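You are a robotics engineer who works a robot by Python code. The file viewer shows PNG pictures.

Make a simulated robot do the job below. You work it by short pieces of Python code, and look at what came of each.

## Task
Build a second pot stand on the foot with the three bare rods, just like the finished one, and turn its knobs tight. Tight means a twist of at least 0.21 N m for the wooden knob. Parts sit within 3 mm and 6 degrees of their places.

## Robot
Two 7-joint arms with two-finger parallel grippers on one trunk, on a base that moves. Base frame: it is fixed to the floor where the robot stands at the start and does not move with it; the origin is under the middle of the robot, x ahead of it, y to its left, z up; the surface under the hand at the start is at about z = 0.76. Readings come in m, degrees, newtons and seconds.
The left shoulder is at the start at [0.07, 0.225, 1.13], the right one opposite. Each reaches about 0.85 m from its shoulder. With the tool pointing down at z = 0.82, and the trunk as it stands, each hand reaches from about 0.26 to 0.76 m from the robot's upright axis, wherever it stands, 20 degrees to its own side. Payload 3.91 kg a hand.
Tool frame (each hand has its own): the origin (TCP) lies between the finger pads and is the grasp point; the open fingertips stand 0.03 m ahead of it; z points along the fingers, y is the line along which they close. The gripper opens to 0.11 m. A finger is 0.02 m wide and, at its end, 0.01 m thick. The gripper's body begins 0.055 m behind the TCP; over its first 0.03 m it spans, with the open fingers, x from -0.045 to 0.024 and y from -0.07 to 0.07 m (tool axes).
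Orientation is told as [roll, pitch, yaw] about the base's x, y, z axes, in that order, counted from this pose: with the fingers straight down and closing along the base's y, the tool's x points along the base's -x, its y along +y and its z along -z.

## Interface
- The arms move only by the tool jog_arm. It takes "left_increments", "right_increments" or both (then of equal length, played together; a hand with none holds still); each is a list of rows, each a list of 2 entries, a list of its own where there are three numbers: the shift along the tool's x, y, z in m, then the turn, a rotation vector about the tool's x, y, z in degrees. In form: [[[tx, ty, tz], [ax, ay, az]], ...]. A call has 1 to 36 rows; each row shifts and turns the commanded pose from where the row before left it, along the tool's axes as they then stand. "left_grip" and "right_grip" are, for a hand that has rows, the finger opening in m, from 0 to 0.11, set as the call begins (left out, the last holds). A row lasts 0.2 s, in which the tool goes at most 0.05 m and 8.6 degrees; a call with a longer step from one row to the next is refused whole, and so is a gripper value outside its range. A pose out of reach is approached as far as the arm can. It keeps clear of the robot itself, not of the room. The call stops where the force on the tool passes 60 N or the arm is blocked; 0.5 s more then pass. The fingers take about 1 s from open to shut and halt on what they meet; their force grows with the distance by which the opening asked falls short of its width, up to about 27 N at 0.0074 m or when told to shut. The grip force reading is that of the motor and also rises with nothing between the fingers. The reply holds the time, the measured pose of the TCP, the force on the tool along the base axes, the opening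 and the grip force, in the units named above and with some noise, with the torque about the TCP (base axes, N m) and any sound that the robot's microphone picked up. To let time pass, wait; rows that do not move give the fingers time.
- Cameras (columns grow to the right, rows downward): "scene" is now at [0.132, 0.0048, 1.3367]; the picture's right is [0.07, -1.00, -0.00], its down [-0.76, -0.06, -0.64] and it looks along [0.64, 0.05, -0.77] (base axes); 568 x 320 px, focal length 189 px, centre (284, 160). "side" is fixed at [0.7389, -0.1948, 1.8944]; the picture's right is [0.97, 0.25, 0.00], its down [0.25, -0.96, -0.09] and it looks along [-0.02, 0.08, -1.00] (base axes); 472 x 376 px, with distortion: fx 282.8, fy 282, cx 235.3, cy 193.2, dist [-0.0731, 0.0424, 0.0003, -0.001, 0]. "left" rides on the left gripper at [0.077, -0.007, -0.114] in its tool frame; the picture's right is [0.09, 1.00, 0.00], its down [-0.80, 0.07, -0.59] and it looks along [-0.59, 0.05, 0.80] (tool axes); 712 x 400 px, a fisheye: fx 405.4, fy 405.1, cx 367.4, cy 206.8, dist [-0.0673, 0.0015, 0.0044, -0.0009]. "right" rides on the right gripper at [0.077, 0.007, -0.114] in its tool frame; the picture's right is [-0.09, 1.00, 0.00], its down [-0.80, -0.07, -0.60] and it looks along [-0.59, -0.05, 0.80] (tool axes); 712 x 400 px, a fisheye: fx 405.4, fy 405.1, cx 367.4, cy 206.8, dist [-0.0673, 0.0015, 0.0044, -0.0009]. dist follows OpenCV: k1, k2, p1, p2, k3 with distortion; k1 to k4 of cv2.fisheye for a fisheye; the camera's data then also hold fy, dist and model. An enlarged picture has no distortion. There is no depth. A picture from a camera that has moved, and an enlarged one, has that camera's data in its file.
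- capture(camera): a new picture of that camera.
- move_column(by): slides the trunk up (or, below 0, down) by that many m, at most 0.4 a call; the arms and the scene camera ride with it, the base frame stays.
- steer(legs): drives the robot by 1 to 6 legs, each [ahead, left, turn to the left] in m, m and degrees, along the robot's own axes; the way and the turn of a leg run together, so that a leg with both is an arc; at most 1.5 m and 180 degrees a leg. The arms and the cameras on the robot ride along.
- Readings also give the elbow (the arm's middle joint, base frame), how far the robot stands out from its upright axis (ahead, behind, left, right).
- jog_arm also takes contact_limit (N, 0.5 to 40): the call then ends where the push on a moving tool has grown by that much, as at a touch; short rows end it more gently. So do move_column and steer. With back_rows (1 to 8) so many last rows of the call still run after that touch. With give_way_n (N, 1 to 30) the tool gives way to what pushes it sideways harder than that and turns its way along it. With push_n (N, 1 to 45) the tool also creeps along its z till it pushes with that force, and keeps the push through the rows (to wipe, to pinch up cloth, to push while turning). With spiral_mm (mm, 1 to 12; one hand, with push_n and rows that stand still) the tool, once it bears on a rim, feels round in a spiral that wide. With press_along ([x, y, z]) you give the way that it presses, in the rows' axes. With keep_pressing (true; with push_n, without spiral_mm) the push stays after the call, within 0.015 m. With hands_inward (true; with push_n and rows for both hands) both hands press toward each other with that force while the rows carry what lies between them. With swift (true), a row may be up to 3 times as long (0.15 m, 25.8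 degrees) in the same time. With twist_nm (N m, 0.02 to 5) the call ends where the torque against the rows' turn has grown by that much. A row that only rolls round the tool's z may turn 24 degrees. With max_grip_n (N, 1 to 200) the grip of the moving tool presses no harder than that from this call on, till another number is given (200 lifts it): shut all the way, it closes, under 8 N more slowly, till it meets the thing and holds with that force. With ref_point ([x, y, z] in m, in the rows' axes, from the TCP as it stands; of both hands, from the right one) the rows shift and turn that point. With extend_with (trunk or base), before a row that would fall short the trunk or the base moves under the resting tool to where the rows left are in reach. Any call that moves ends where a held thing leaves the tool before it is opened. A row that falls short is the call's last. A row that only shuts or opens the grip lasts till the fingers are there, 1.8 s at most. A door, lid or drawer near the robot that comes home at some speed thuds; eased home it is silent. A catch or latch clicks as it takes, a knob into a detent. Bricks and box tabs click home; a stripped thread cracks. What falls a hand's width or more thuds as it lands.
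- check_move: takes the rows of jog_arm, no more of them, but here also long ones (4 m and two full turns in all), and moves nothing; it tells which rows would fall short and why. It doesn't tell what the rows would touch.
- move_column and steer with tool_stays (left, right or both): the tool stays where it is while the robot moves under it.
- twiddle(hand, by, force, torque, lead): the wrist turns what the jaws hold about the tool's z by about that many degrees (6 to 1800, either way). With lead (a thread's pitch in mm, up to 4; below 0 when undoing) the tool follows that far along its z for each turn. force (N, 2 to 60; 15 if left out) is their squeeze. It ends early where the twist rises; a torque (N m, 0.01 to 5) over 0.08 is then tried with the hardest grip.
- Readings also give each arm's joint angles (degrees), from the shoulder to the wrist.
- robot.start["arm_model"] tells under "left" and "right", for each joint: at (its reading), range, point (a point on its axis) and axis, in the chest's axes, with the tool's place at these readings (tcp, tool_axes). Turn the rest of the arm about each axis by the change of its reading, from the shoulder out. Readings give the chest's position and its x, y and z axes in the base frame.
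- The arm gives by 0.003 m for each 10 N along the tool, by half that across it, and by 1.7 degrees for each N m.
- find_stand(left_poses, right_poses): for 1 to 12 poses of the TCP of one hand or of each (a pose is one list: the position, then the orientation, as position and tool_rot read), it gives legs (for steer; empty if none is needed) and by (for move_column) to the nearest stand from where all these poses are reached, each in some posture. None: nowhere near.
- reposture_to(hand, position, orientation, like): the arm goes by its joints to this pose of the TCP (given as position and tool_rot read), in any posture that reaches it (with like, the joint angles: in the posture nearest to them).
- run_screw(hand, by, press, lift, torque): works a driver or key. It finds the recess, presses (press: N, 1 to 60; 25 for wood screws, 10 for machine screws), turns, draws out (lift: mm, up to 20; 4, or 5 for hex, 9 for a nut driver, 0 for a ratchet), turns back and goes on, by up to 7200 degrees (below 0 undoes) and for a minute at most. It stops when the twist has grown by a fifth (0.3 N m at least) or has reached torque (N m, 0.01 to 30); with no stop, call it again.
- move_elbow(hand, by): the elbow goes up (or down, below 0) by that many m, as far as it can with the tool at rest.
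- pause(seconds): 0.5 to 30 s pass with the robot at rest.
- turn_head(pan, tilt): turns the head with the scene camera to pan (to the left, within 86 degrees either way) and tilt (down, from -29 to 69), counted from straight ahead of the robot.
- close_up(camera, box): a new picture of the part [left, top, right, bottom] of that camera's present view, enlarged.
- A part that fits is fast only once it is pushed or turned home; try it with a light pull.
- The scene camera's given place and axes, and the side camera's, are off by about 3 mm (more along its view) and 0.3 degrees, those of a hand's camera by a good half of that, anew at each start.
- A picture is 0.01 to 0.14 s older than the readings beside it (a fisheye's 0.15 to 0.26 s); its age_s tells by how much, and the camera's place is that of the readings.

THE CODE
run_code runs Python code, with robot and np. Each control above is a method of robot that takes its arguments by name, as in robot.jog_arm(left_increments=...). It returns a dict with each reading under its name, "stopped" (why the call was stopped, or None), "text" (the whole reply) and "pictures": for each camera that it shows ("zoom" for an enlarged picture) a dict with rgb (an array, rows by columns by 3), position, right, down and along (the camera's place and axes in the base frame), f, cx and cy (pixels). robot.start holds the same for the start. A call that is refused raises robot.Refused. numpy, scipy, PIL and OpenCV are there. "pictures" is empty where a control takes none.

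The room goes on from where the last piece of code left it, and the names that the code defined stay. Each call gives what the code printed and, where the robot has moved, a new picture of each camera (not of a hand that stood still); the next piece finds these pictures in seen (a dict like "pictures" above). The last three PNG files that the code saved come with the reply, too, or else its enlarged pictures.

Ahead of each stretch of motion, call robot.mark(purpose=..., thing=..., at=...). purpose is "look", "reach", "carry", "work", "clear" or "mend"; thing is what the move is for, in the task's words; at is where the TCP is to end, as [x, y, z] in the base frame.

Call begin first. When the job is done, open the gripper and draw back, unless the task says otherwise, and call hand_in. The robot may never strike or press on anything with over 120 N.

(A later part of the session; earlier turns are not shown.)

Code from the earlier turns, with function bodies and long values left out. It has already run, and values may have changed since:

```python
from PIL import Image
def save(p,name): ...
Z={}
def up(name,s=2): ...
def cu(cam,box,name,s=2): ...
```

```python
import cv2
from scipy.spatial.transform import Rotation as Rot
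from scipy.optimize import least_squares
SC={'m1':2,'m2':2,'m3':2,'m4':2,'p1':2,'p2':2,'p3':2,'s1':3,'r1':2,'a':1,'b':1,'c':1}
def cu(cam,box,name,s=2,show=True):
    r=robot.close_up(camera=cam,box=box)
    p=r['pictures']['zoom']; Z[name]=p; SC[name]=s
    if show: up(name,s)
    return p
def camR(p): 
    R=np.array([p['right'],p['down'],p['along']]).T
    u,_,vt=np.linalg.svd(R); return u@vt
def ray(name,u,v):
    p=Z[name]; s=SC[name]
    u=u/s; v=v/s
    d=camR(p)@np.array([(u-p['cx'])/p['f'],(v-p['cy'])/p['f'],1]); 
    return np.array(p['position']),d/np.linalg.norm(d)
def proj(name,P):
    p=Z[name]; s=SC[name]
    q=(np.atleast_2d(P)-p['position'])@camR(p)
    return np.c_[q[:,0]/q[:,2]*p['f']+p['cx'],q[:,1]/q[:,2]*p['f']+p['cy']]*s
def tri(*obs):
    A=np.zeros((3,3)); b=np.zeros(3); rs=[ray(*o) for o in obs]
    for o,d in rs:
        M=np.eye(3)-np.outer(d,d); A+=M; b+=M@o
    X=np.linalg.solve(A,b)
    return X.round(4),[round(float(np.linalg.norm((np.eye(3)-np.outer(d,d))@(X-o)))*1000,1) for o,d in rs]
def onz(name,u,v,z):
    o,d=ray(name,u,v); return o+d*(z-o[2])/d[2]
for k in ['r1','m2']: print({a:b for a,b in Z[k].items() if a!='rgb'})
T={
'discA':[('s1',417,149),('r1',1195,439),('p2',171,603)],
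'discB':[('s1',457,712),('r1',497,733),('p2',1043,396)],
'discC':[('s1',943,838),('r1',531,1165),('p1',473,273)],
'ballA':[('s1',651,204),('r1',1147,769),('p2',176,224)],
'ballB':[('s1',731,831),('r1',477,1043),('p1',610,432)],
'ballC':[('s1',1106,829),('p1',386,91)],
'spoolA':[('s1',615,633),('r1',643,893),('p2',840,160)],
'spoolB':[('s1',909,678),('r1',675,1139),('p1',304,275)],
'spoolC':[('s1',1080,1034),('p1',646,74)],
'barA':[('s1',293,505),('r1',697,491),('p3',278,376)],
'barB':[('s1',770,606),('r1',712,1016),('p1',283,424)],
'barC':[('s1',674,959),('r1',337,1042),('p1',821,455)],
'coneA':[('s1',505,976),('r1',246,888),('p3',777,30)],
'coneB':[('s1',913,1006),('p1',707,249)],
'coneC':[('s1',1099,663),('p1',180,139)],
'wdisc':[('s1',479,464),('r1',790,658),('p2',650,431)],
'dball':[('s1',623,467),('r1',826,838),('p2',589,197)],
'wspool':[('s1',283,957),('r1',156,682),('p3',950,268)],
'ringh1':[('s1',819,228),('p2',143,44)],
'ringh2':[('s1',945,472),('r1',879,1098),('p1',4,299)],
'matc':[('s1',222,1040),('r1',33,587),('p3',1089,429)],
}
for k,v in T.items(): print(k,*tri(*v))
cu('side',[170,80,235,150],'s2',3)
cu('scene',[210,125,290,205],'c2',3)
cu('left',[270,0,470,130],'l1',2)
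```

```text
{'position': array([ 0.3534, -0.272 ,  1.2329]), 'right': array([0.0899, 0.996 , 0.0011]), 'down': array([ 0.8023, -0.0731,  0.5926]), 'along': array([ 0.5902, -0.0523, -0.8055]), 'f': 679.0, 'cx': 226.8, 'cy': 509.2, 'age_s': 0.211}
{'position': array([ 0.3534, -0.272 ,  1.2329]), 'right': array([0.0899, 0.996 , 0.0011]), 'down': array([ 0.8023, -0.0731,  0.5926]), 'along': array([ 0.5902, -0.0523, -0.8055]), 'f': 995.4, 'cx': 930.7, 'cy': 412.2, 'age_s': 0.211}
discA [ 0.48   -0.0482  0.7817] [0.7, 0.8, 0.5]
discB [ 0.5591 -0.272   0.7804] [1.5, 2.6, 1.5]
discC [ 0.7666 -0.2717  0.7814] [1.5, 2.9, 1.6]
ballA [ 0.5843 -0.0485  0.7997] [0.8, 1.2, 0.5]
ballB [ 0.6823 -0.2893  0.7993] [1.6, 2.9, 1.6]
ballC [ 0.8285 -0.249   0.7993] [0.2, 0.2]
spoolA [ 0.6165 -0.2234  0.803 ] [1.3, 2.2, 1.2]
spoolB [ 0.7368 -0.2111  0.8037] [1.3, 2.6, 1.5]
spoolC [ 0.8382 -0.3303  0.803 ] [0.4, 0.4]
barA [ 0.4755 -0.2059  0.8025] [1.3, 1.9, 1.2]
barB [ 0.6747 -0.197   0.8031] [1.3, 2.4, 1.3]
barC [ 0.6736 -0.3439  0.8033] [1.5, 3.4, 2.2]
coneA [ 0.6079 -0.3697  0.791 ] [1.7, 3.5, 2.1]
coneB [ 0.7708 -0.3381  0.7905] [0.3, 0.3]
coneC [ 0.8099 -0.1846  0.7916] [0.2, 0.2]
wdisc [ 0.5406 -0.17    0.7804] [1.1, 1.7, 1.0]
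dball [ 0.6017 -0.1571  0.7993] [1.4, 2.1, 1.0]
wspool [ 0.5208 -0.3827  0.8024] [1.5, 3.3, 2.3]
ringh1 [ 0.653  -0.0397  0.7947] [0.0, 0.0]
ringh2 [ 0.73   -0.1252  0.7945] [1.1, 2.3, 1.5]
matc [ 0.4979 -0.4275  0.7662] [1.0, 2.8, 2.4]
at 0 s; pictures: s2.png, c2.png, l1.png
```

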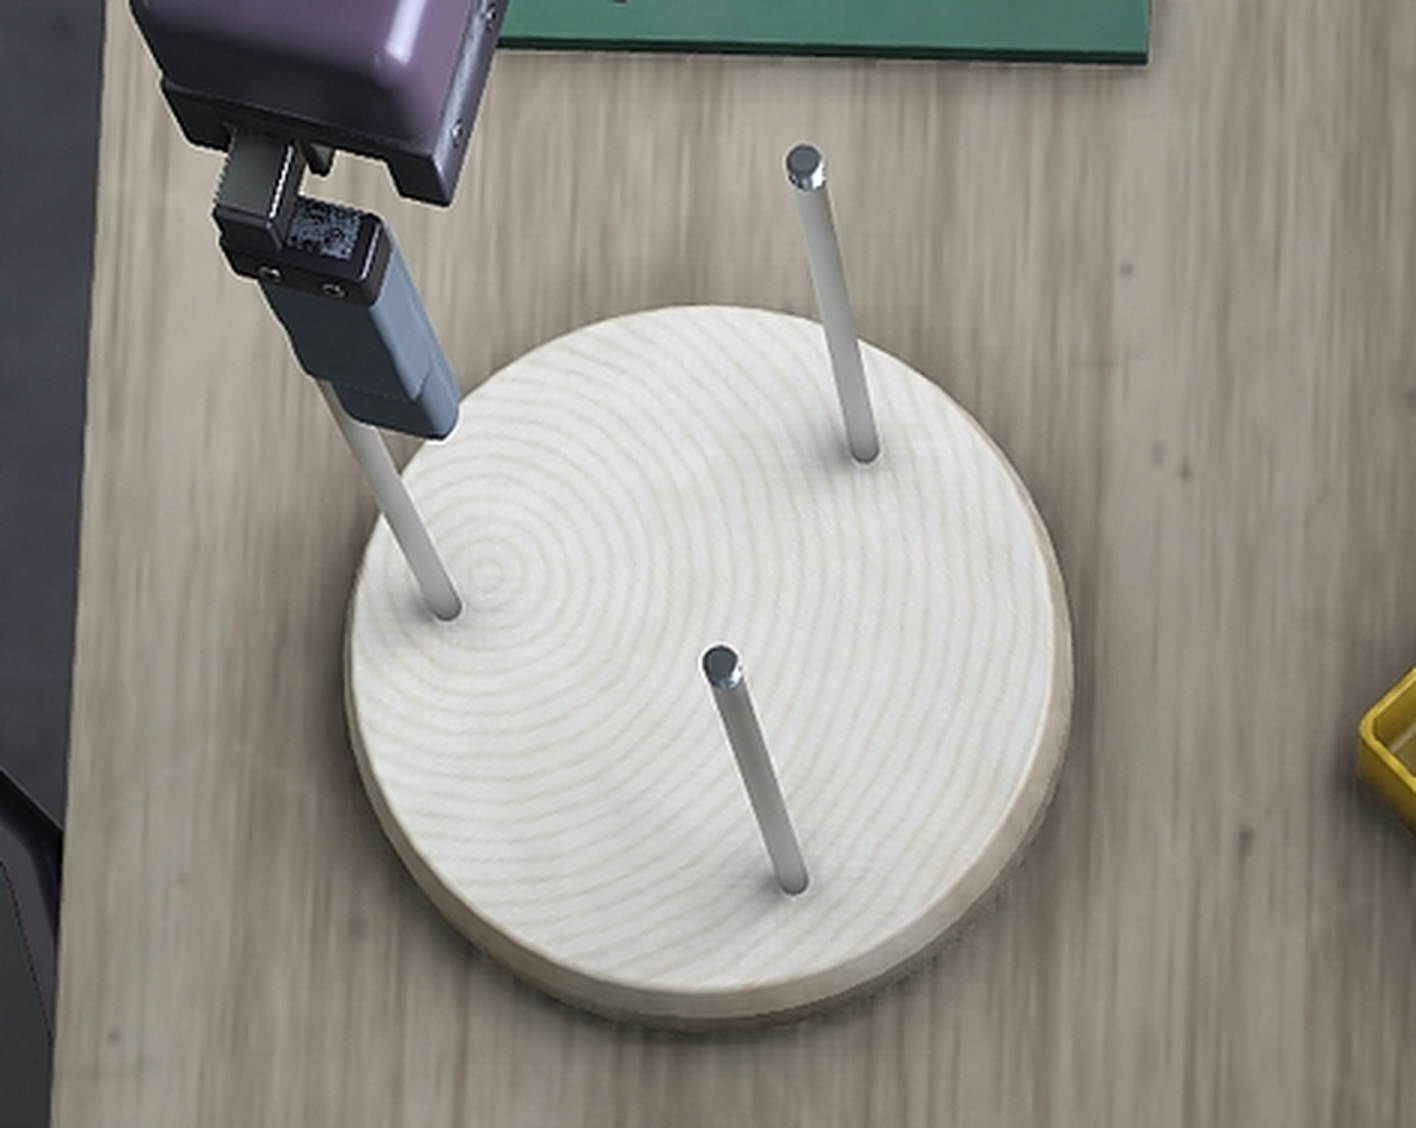

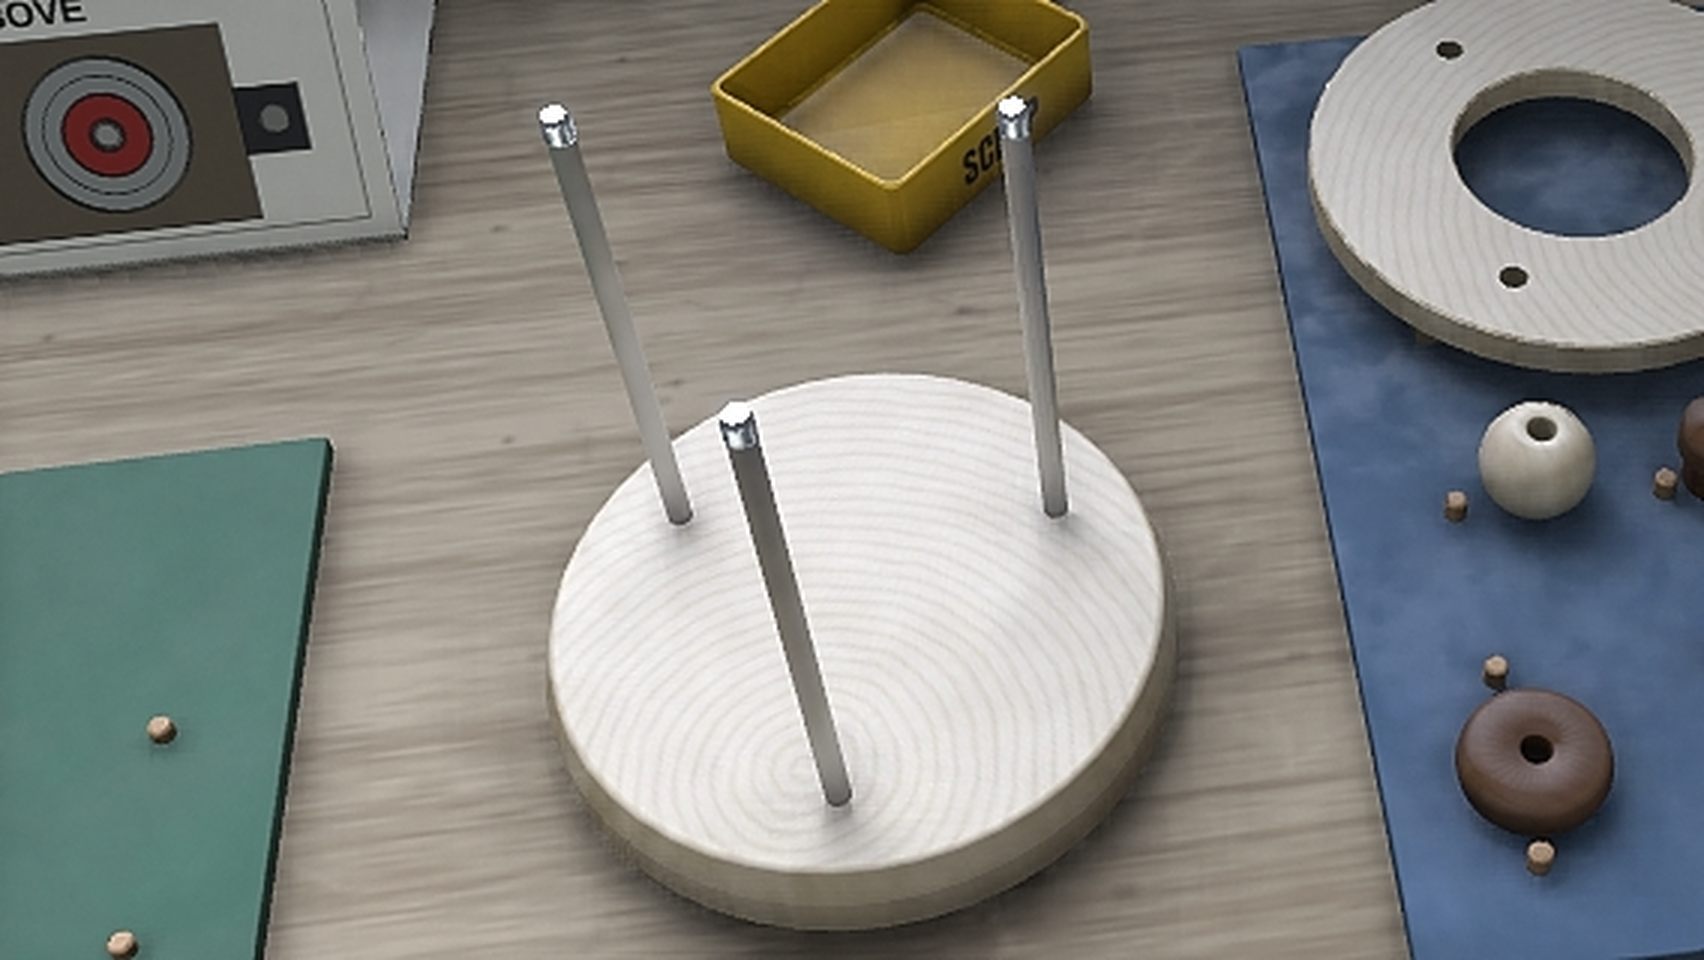

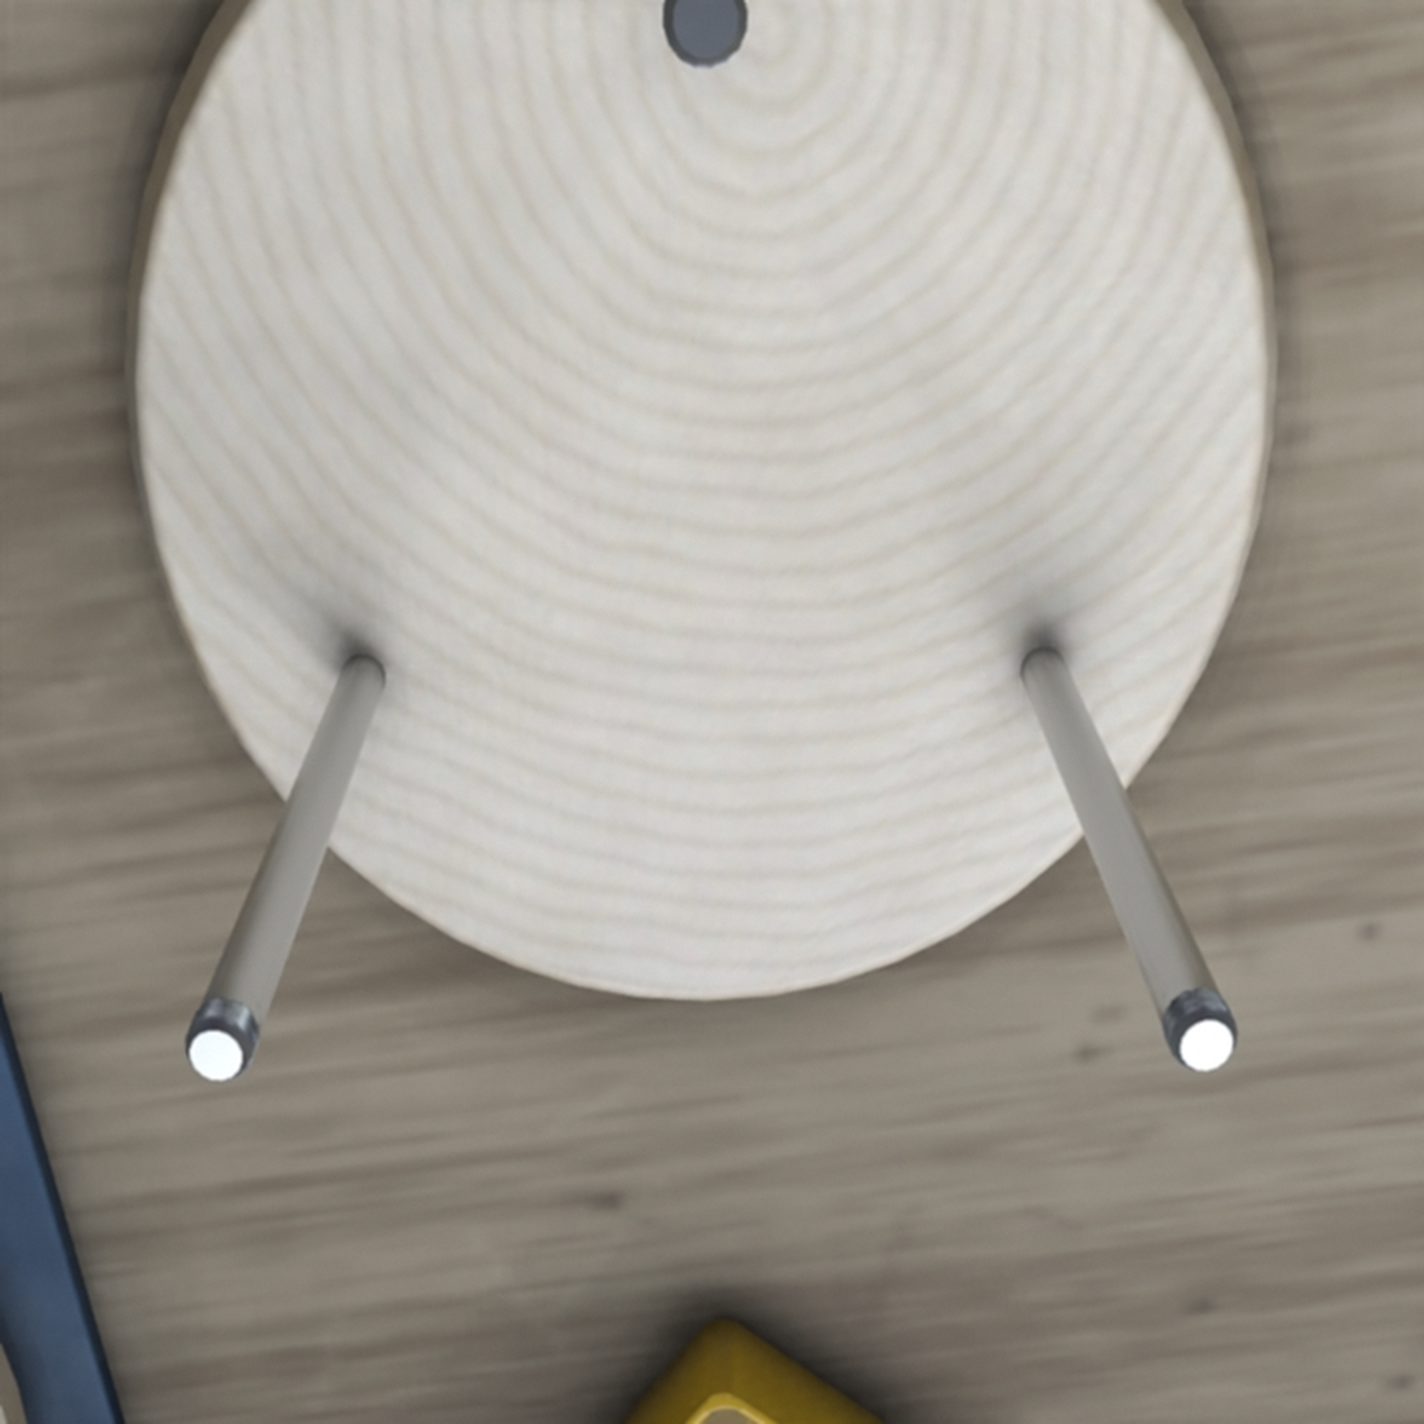

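```python
T2={
'tipL':[('s2',803,160),('c2',553,113),('l1',1206,1045)],
'tipR':[('s2',720,662),('c2',1014,105),('l1',216,1055)],
'tipN':[('c2',736,413),('l1',705,22)],
'rootL':[('s2',865,451),('c2',680,516),('l1',1043,668)],
'rootR':[('s2',794,881),('c2',1055,510),('l1',363,675)],
'rootN':[('s2',447,606),('c2',838,796)],
'ringh3':[('s1',1093,241),('c2',1449,49)],
'ringh1':[('s1',819,228),('c2',1514,276)],
}
for k,v in T2.items(): print(k,*tri(*v))
# sizes
def wid(name,px,P): 
    p=Z[name]; d=(np.array(P)-p['position'])@np.array(p['along']); return px/SC[name]/p['f']*d*1000
print('rod',wid('l1',72,[.55,.19,.94]),'flat',wid('l1',52,[.55,.19,.94]),wid('l1',84,[.45,.14,.94]))
for n,px,P in [('disc',107,[.48,-.05,.775]),('ball',89,[.58,-.05,.783]),('spool',82,[.73,-.21,.8]),('barrel',70,[.67,-.2,.785]),('cone',96,[.81,-.18,.772]),('knob',72,[.6,-.1,.79]),('ring',441,[.7,-.06,.795]),('ring in',200,[.7,-.06,.795]),('hole',22,[.7,-.06,.795])]: print(n,wid('s1',px,P))
print('hole bar',wid('r1',32,[.4755,-.2059,.8025]))
cu('scene',[415,110,475,170],'m5',3)
cu('side',[150,275,205,335],'m6',3)
cu('scene',[280,118,340,160],'g1',3)
```

```text
tipL [0.5372 0.2111 0.9551] [0.4, 0.8, 0.7]
tipR [0.5486 0.0973 0.955 ] [0.9, 0.3, 0.8]
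tipN [0.4433 0.1438 0.9567] [0.7, 0.7]
rootL [0.537  0.2113 0.7917] [0.6, 0.5, 0.9]
rootR [0.5481 0.098  0.7915] [1.1, 0.3, 1.3]
rootN [0.445  0.1451 0.7919] [0.5, 0.5]
ringh3 [ 0.7644 -0.0165  0.795 ] [0.0, 0.0]
ringh1 [ 0.653  -0.0399  0.7951] [0.2, 0.2]
rod 8.910357724617972 flat 6.435258356668536 8.316923065845268
disc 45.323348853991405
ball 37.362081200224345
spool 33.39717676575061
barrel 28.956468536174985
cone 40.12831694896242
knob 29.91418768367919
ring 182.5972380370163
ring in 82.81053879229765
hole 9.109159267152739
hole bar 9.786005066273935
at 0 s; pictures: m5.png, m6.png, g1.png
```

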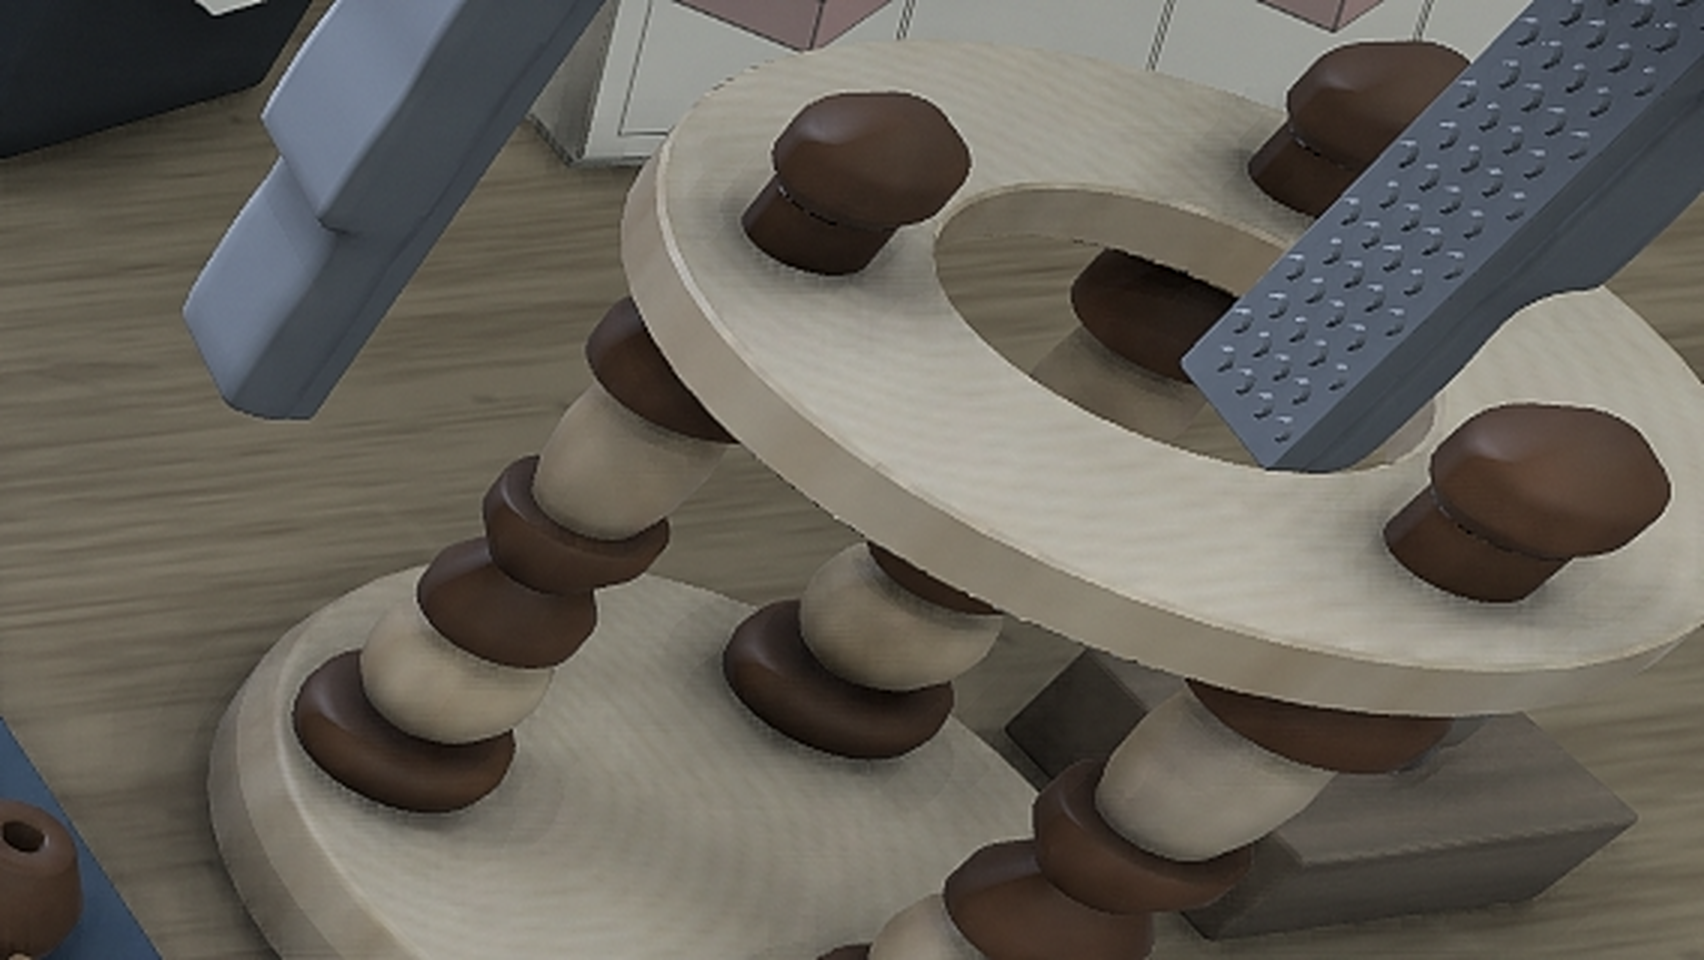

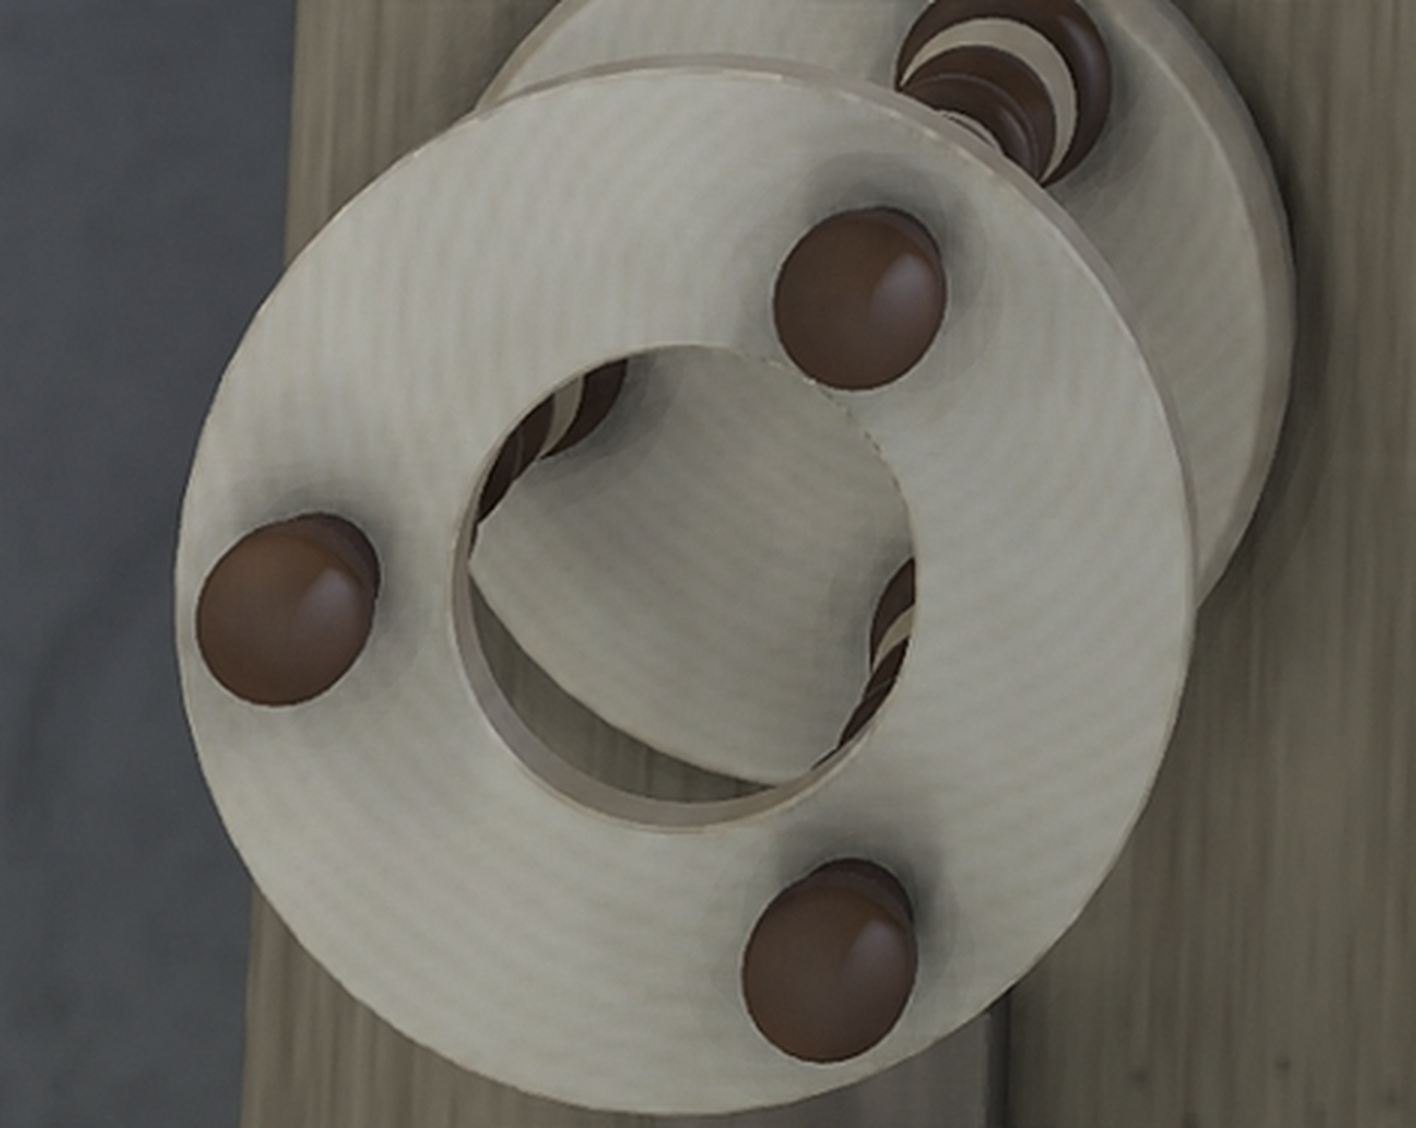

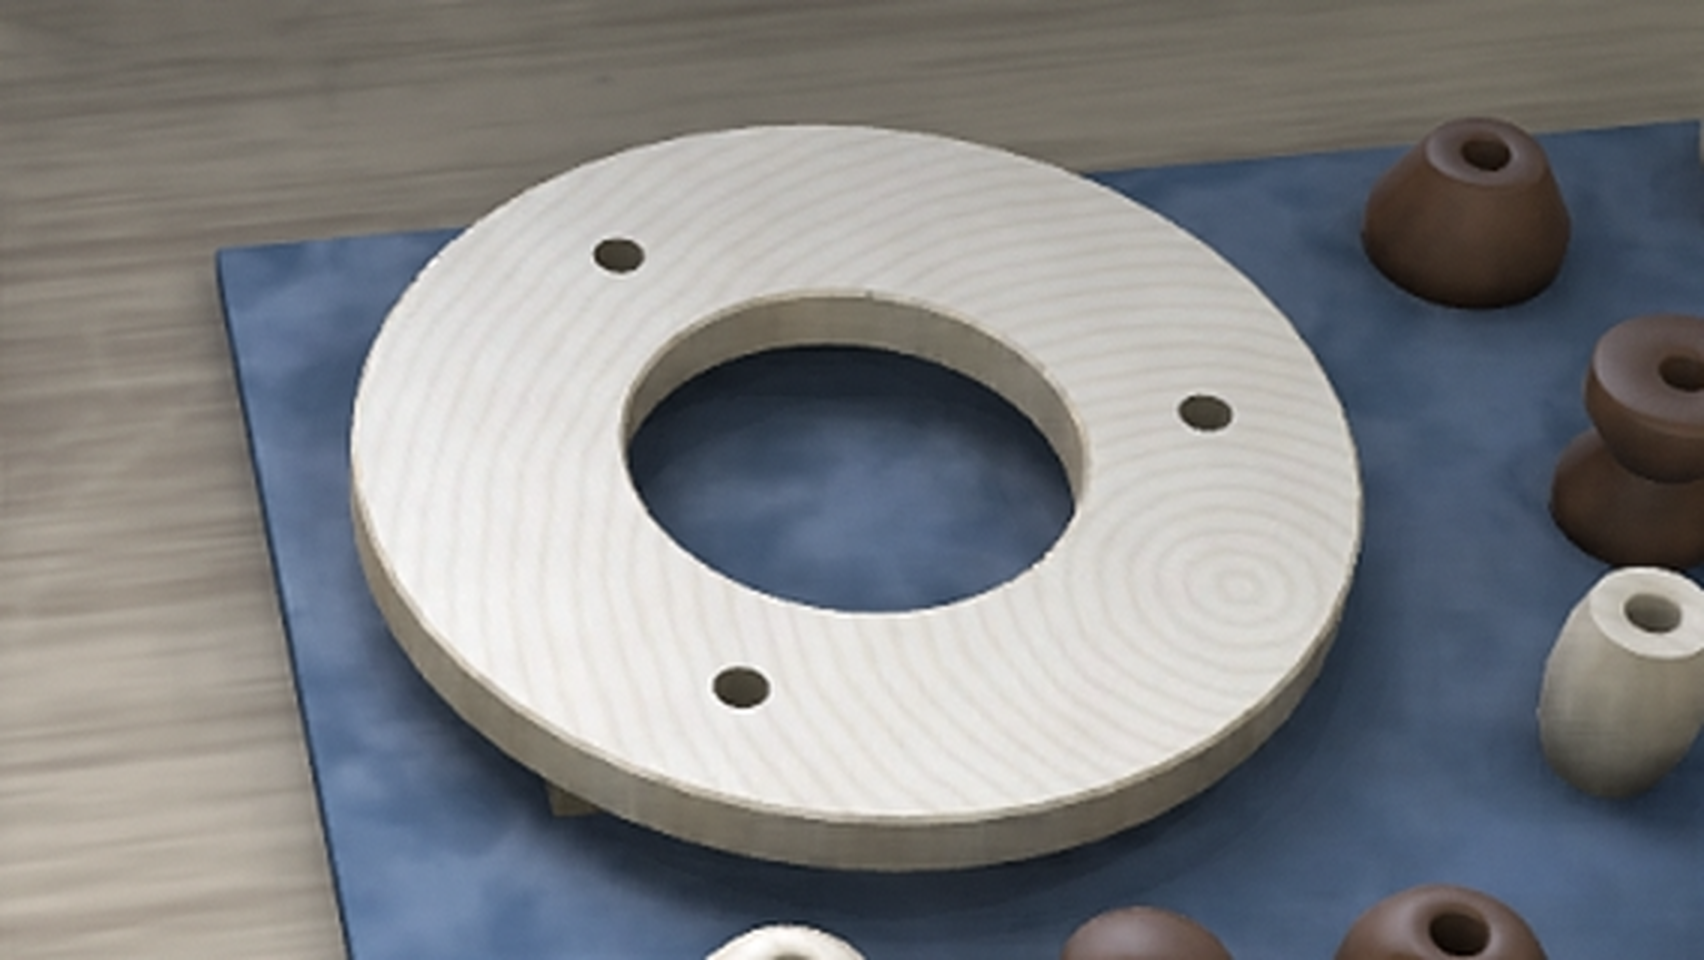

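```python
from PIL import ImageDraw
print('knob near',tri(('m6',283,615),('m2',402,1005),('m5',1565,455)))
print('knob left',tri(('m6',858,300),('m5',885,125)))
# ring centre of model from the side camera
for z in (0.945,):
    pts=np.array([onz('m6',u,v,z) for u,v in [(176,600),(700,66),(1196,580),(690,1112)]]); print(pts.round(4),pts.mean(0))
    kn=[onz('m6',u,v,0.965) for u,v in [(286,613),(860,299),(830,968)]]; print(np.round(kn,4))
def circ(c,r,n=48):
    a=np.linspace(0,2*np.pi,n); return np.c_[c[0]+r*np.cos(a),c[1]+r*np.sin(a),np.full(n,c[2])]
def overlay(name,curves,out):
    im=Image.fromarray(np.asarray(Z[name]['rgb']).astype(np.uint8)); s=SC[name]; im=im.resize((im.width*s,im.height*s),Image.LANCZOS)
    d=ImageDraw.Draw(im)
    for c,col in curves: d.line([tuple(x) for x in proj(name,c)],fill=col,width=1)
    im.save(out)
cv=[]
for k in kn:
    k=k+np.array([0.0,0.000,0])
    for z,r,col in [(0.7987,0.0225,'yellow'),(0.8217,.0185,'yellow'),(0.8737,.0165,'yellow'),(0.9097,.02,'red'),(0.9137,.02,'red'),(0.9337,.009,'red'),(0.9297,.02,'cyan'),(0.9457,.012,'lime')]:
        cv.append((circ([k[0],k[1],z],r),col))
overlay('m5',cv,'o1.png')
for u,v in [(215,0),(160,1128)]: print('edge',onz('s1',u,v,0.762))
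cu('scene',[150,190,470,320],'u1',2)
cu('side',[60,90,200,220],'u2',2)
```

```text
knob near (array([ 0.56  , -0.5423,  0.9707]), [0.7, 3.2, 2.6])
knob left (array([ 0.6437, -0.4635,  0.9718]), [0.8, 0.8])
[[ 0.5355 -0.5536  0.945 ]
 [ 0.6017 -0.4393  0.945 ]
 [ 0.7125 -0.5042  0.945 ]
 [ 0.6489 -0.6159  0.945 ]] [ 0.62466765 -0.52826701  0.945     ]
[[ 0.5592 -0.5433  0.965 ]
 [ 0.6429 -0.466   0.965 ]
 [ 0.6681 -0.5775  0.965 ]]
edge [ 0.37341193 -0.00427651  0.762     ]
edge [ 0.48118679 -0.46872829  0.762     ]
at 0 s; pictures: o1.png, u1.png, u2.png
```

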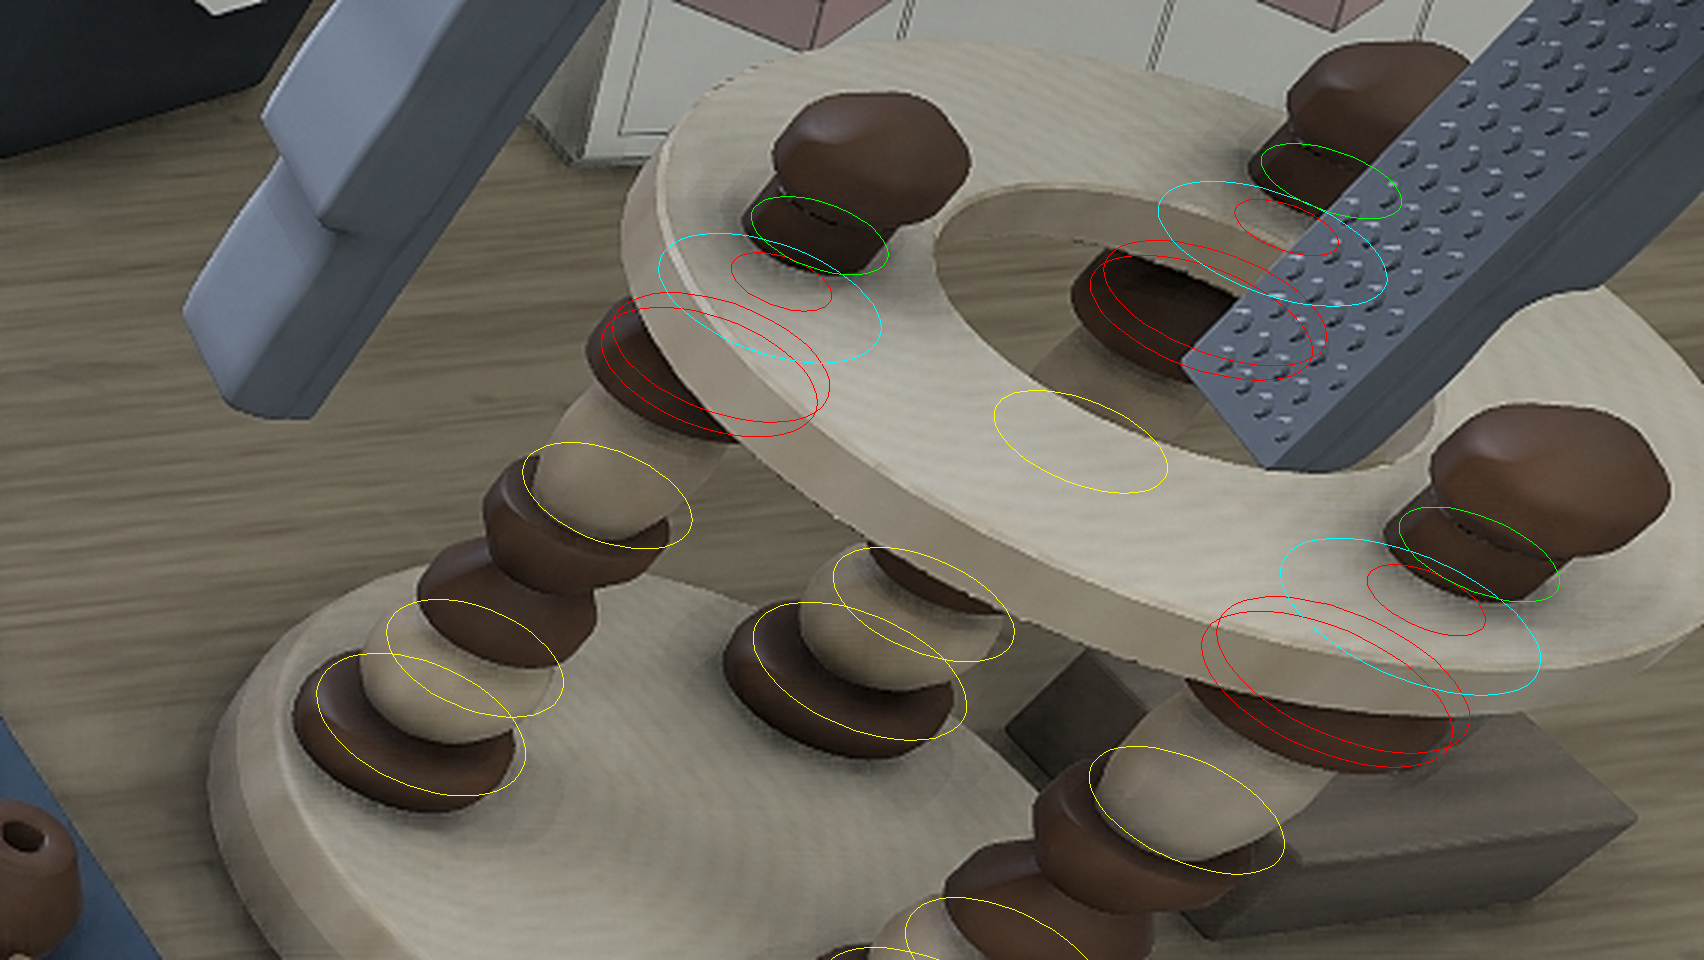

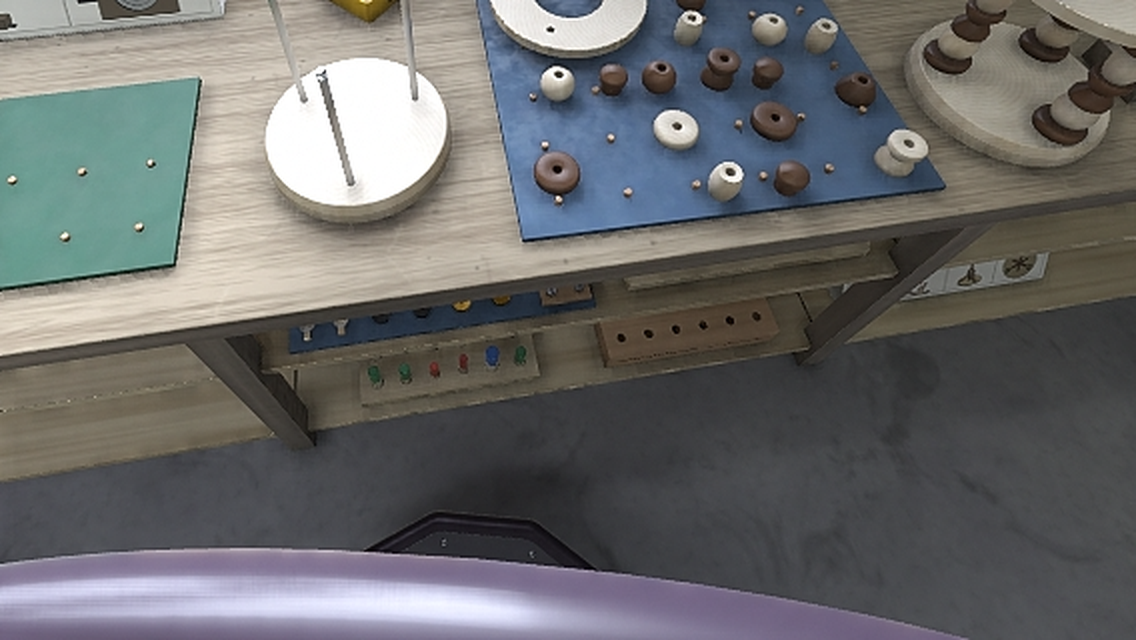

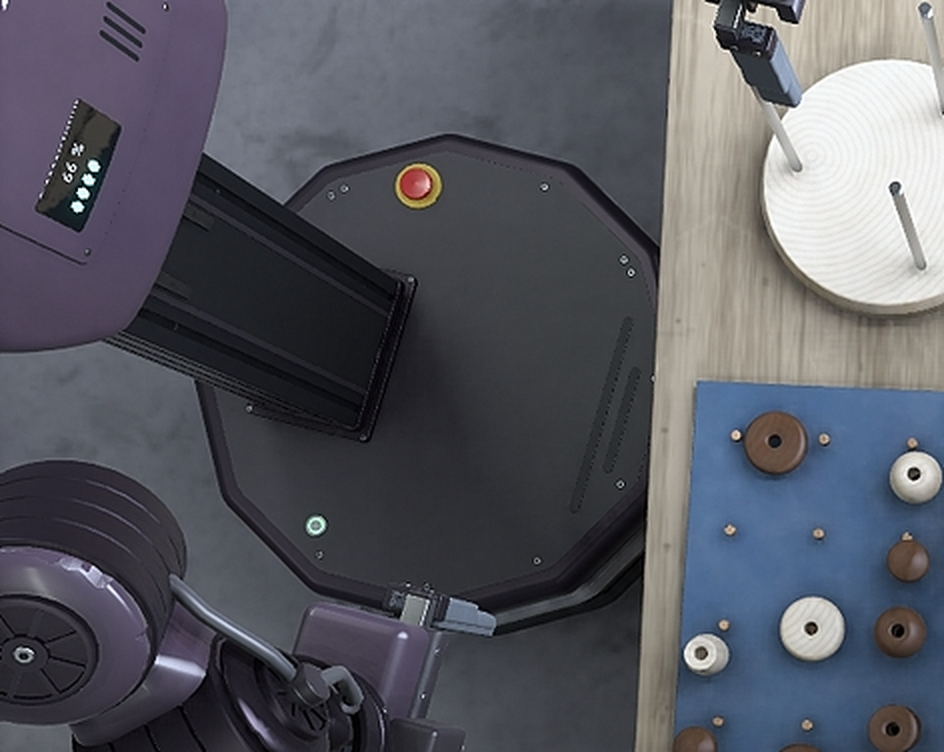

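```python
n=np.array([np.cos(np.radians(13.05)),np.sin(np.radians(13.05)),0])
for nm,u,v,z in [('legL',283,448,0),('legL2',314,444,0),('legR',803,366,0),('legR2',821,362,0),('shelf',560,392,0.1),('shelf',560,392,0.15),('base',437,513,0.25),('base',533,518,0.25),('base',437,513,0.15)]:
    P=onz('u1',u,v,z); print(nm,P.round(3),round(P@n,3))
AM=robot.start['arm_model']
def fk(side,q,full=False):
    m=AM[side]; R=np.eye(3); t=np.zeros(3); pts=[];axs=[]
    for i in range(7):
        a=np.array(m['axis'][i]); p=np.array(m['point'][i])
        pts.append(R@p+t); axs.append(R@a)
        Ri=Rot.from_rotvec(a/np.linalg.norm(a)*np.radians(q[i]-m['at'][i])).as_matrix()
        t=R@(p-Ri@p)+t; R=R@Ri
    P=R@np.array(m['tcp'])+t; A=R@np.array(m['tool_axes']).T
    return (P,A,np.array(pts),np.array(axs)) if full else (P,A)
R0=np.array([[-1,0,0],[0,1,0],[0,0,-1.]])
def RT(roll,pitch,yaw): return Rot.from_euler('xyz',[roll,pitch,yaw],degrees=True).as_matrix()@R0
def ik(side,P,A,q0,it=60):
    lo,hi=np.array(AM[side]['range']).T; q=np.array(q0,float)
    for _ in range(it):
        p,a,pts,axs=fk(side,q,True)
        e=np.r_[P-p,0.2*Rot.from_matrix(A@a.T).as_rotvec()]
        if np.linalg.norm(e)<3e-4: break
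        J=np.r_[np.cross(axs,p-pts).T,0.2*axs.T]
        free=np.ones(7,bool)
        for k in range(3):
            Jf=J*free; dq=Jf.T@np.linalg.solve(Jf@Jf.T+1e-4*np.eye(6),e)
            bad=((q>=hi-1e-6)&(dq>0))|((q<=lo+1e-6)&(dq<0))
            if not bad.any(): break
            free&=~bad
        dq=np.degrees(dq); dq*=min(1,15/max(1e-9,np.abs(dq).max())); q=np.clip(q+dq,lo,hi)
    return q,np.linalg.norm(e)
BE={k:tri(*[o for o in v if o[0]!='r1'])[0] for k,v in T.items()}
BE['knobA']=onz('s1',283,665,0.786);BE['knobB']=onz('s1',590,753,0.786);BE['knobC']=onz('s1',642,351,0.786)
for k,v in BE.items(): print(k,np.round(v,4))
poses=[[BE[k][0],BE[k][1],0.80,0,0,13] for k in ['spoolC','ballC','coneC','barA','discA','knobA']]+[[.537,.211,1.01,0,0,13],[.537,.211,.9,0,0,13],[.444,.144,1.01,0,0,13]]
r=robot.find_stand(right_poses=poses); print(r['text'])
```

```text
legL [0.361 0.364 0.   ] 0.434
legL2 [0.371 0.311 0.   ] 0.432
legR [ 0.569 -0.585  0.   ] 0.422
legR2 [ 0.579 -0.621  0.   ] 0.424
shelf [ 0.463 -0.115  0.1  ] 0.425
shelf [ 0.449 -0.11   0.15 ] 0.413
base [0.256 0.068 0.25 ] 0.265
base [ 0.26  -0.063  0.25 ] 0.239
base [0.268 0.073 0.15 ] 0.277
discA [ 0.4798 -0.0478  0.7827]
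discB [ 0.5584 -0.2704  0.7812]
discC [ 0.7659 -0.2704  0.7809]
ballA [ 0.5837 -0.048   0.8002]
ballB [ 0.6815 -0.2879  0.799 ]
ballC [ 0.8285 -0.249   0.7993]
spoolA [ 0.6156 -0.2222  0.8034]
spoolB [ 0.7359 -0.21    0.8032]
spoolC [ 0.8382 -0.3303  0.803 ]
barA [ 0.475  -0.2047  0.8038]
barB [ 0.6738 -0.1959  0.8031]
barC [ 0.6728 -0.3423  0.8028]
coneA [ 0.6072 -0.3678  0.7909]
coneB [ 0.7708 -0.3381  0.7905]
coneC [ 0.8099 -0.1846  0.7916]
wdisc [ 0.54   -0.169   0.7813]
dball [ 0.6008 -0.156   0.8001]
wspool [ 0.5203 -0.3808  0.8026]
ringh1 [ 0.653  -0.0397  0.7947]
ringh2 [ 0.7291 -0.1243  0.7942]
matc [ 0.4979 -0.4258  0.7665]
knobA [ 0.4844 -0.2699  0.786 ]
knobB [ 0.6164 -0.273   0.786 ]
knobC [ 0.594 -0.107  0.786]
legs: [[0.15, -0.225, 0.0], [0.0, 0.0, 90.0]]
by: 0.1
at 0 s; pictures: scene, side
```

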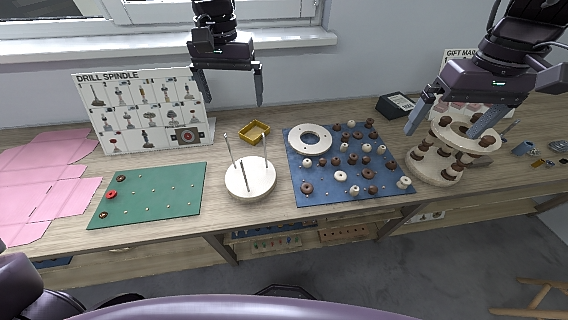

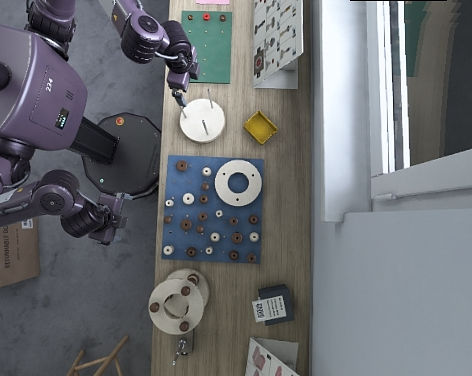

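```python
import time,itertools
m=AM['right']; pt=np.array(m['point']); ax=np.array(m['axis'])
print('upper',np.linalg.norm(pt[3]-pt[1]),'fore',np.linalg.norm(pt[4]-pt[3]),np.linalg.norm(pt[5]-pt[4]),np.linalg.norm(np.array(m['tcp'])-pt[5]))
for i in range(6):
    c=np.cross(ax[i],ax[i+1]); print(i,round(abs((pt[i+1]-pt[i])@c/np.linalg.norm(c)),4),round(np.degrees(np.arccos(ax[i]@ax[i+1])),1))
def tochest(P,A,b):
    Rz=Rot.from_euler('z',b[2],degrees=True).as_matrix()
    c=np.array([b[0],b[1],1.1304+b[3]])+Rz@[0.006,0.001,0]
    return Rz.T@(np.array(P)-c),Rz.T@A
qR=np.array(m['at'])
t0=time.time()
for dz in (-0.1,0,0.1):
  print('dz',dz)
  for y in (0.3,0.2,0.1,0,-0.1,-0.2,-0.3,-0.4):
    s=''
    for x in np.arange(0.3,0.82,0.04):
        o=''
        for z in (0.80,1.0):
            P,A=tochest([x,y,z],RT(0,0,0),[0,0,0,dz]); q,e=ik('right',P,A,qR,40)
            o+='#' if e<1e-3 else '.'
        s+=o+' '
    print('%5.2f'%y,s)
print(np.arange(0.3,0.82,0.04).round(2),time.time()-t0)
```

```text
upper 0.3006597412358362 fore 0.28570350015356827 0.07494971647711551 0.19000455257703694
0 0.0001 90.0
1 0.0 90.0
2 0.02 90.0
3 0.285 90.0
4 0.0749 90.0
5 0.0001 90.0
dz -0.1
 0.30 .. .. .. .. .. .. .. .. .. .. .. .. .. 
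 0.20 .. .. .. .. .. .. .. .. .. .. .. .. .. 
 0.10 .. .. .. .. .. .. .. .. .. .. .. .. .. 
 0.00 .. .. .. .. .. .. .. .. .. .. .. .. .. 
-0.10 .. .. .. .. .. .. .. .. .. .. .. .. .. 
-0.20 ## ## ## ## ## #. #. .. .. .. .. .. .. 
-0.30 ## ## ## ## ## ## #. #. .. .. .. .. .. 
-0.40 ## ## ## ## ## ## #. #. .. .. .. .. .. 
dz 0
 0.30 .. .. .. .. .. .. .. .. .. .. .. .. .. 
 0.20 .. .. .. .. .. .. .. .. .. .. .. .. .. 
 0.10 .. .. .. .. .. .. .. .. .. .. .. .. .. 
 0.00 .. .. .. .. .. .. .. .. .. .. .. .. .. 
-0.10 .. .. .. .. .. .. .. .. .. .. .. .. .. 
-0.20 ## ## ## ## ## .# .. .. .. .. .. .. .. 
-0.30 ## ## ## ## ## ## ## .. .. .. .. .. .. 
-0.40 ## ## ## ## ## ## ## .# .. .. .. .. .. 
dz 0.1
 0.30 .. .. .. .. .. .. .. .. .. .. .. .. .. 
 0.20 .. .. .. .. .. .. .. .. .. .. .. .. .. 
 0.10 .. .. .. .. .. .. .. .. .. .. .. .. .. 
 0.00 .. .. .. .. .. .. .. .. .. .. .. .. .. 
-0.10 .. .. .. .. .. .. .. .. .. .. .. .. .. 
-0.20 .# .# .# .# .# .# .# .. .. .. .. .. .. 
-0.30 ## ## ## ## .# .# .# .# .. .. .. .. .. 
-0.40 ## ## ## ## ## .# .# .# .. .. .. .. .. 
[0.3  0.34 0.38 0.42 0.46 0.5  0.54 0.58 0.62 0.66 0.7  0.74 0.78] 27.11638379096985
at 0 s; pictures: none, as the robot has not moved
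```

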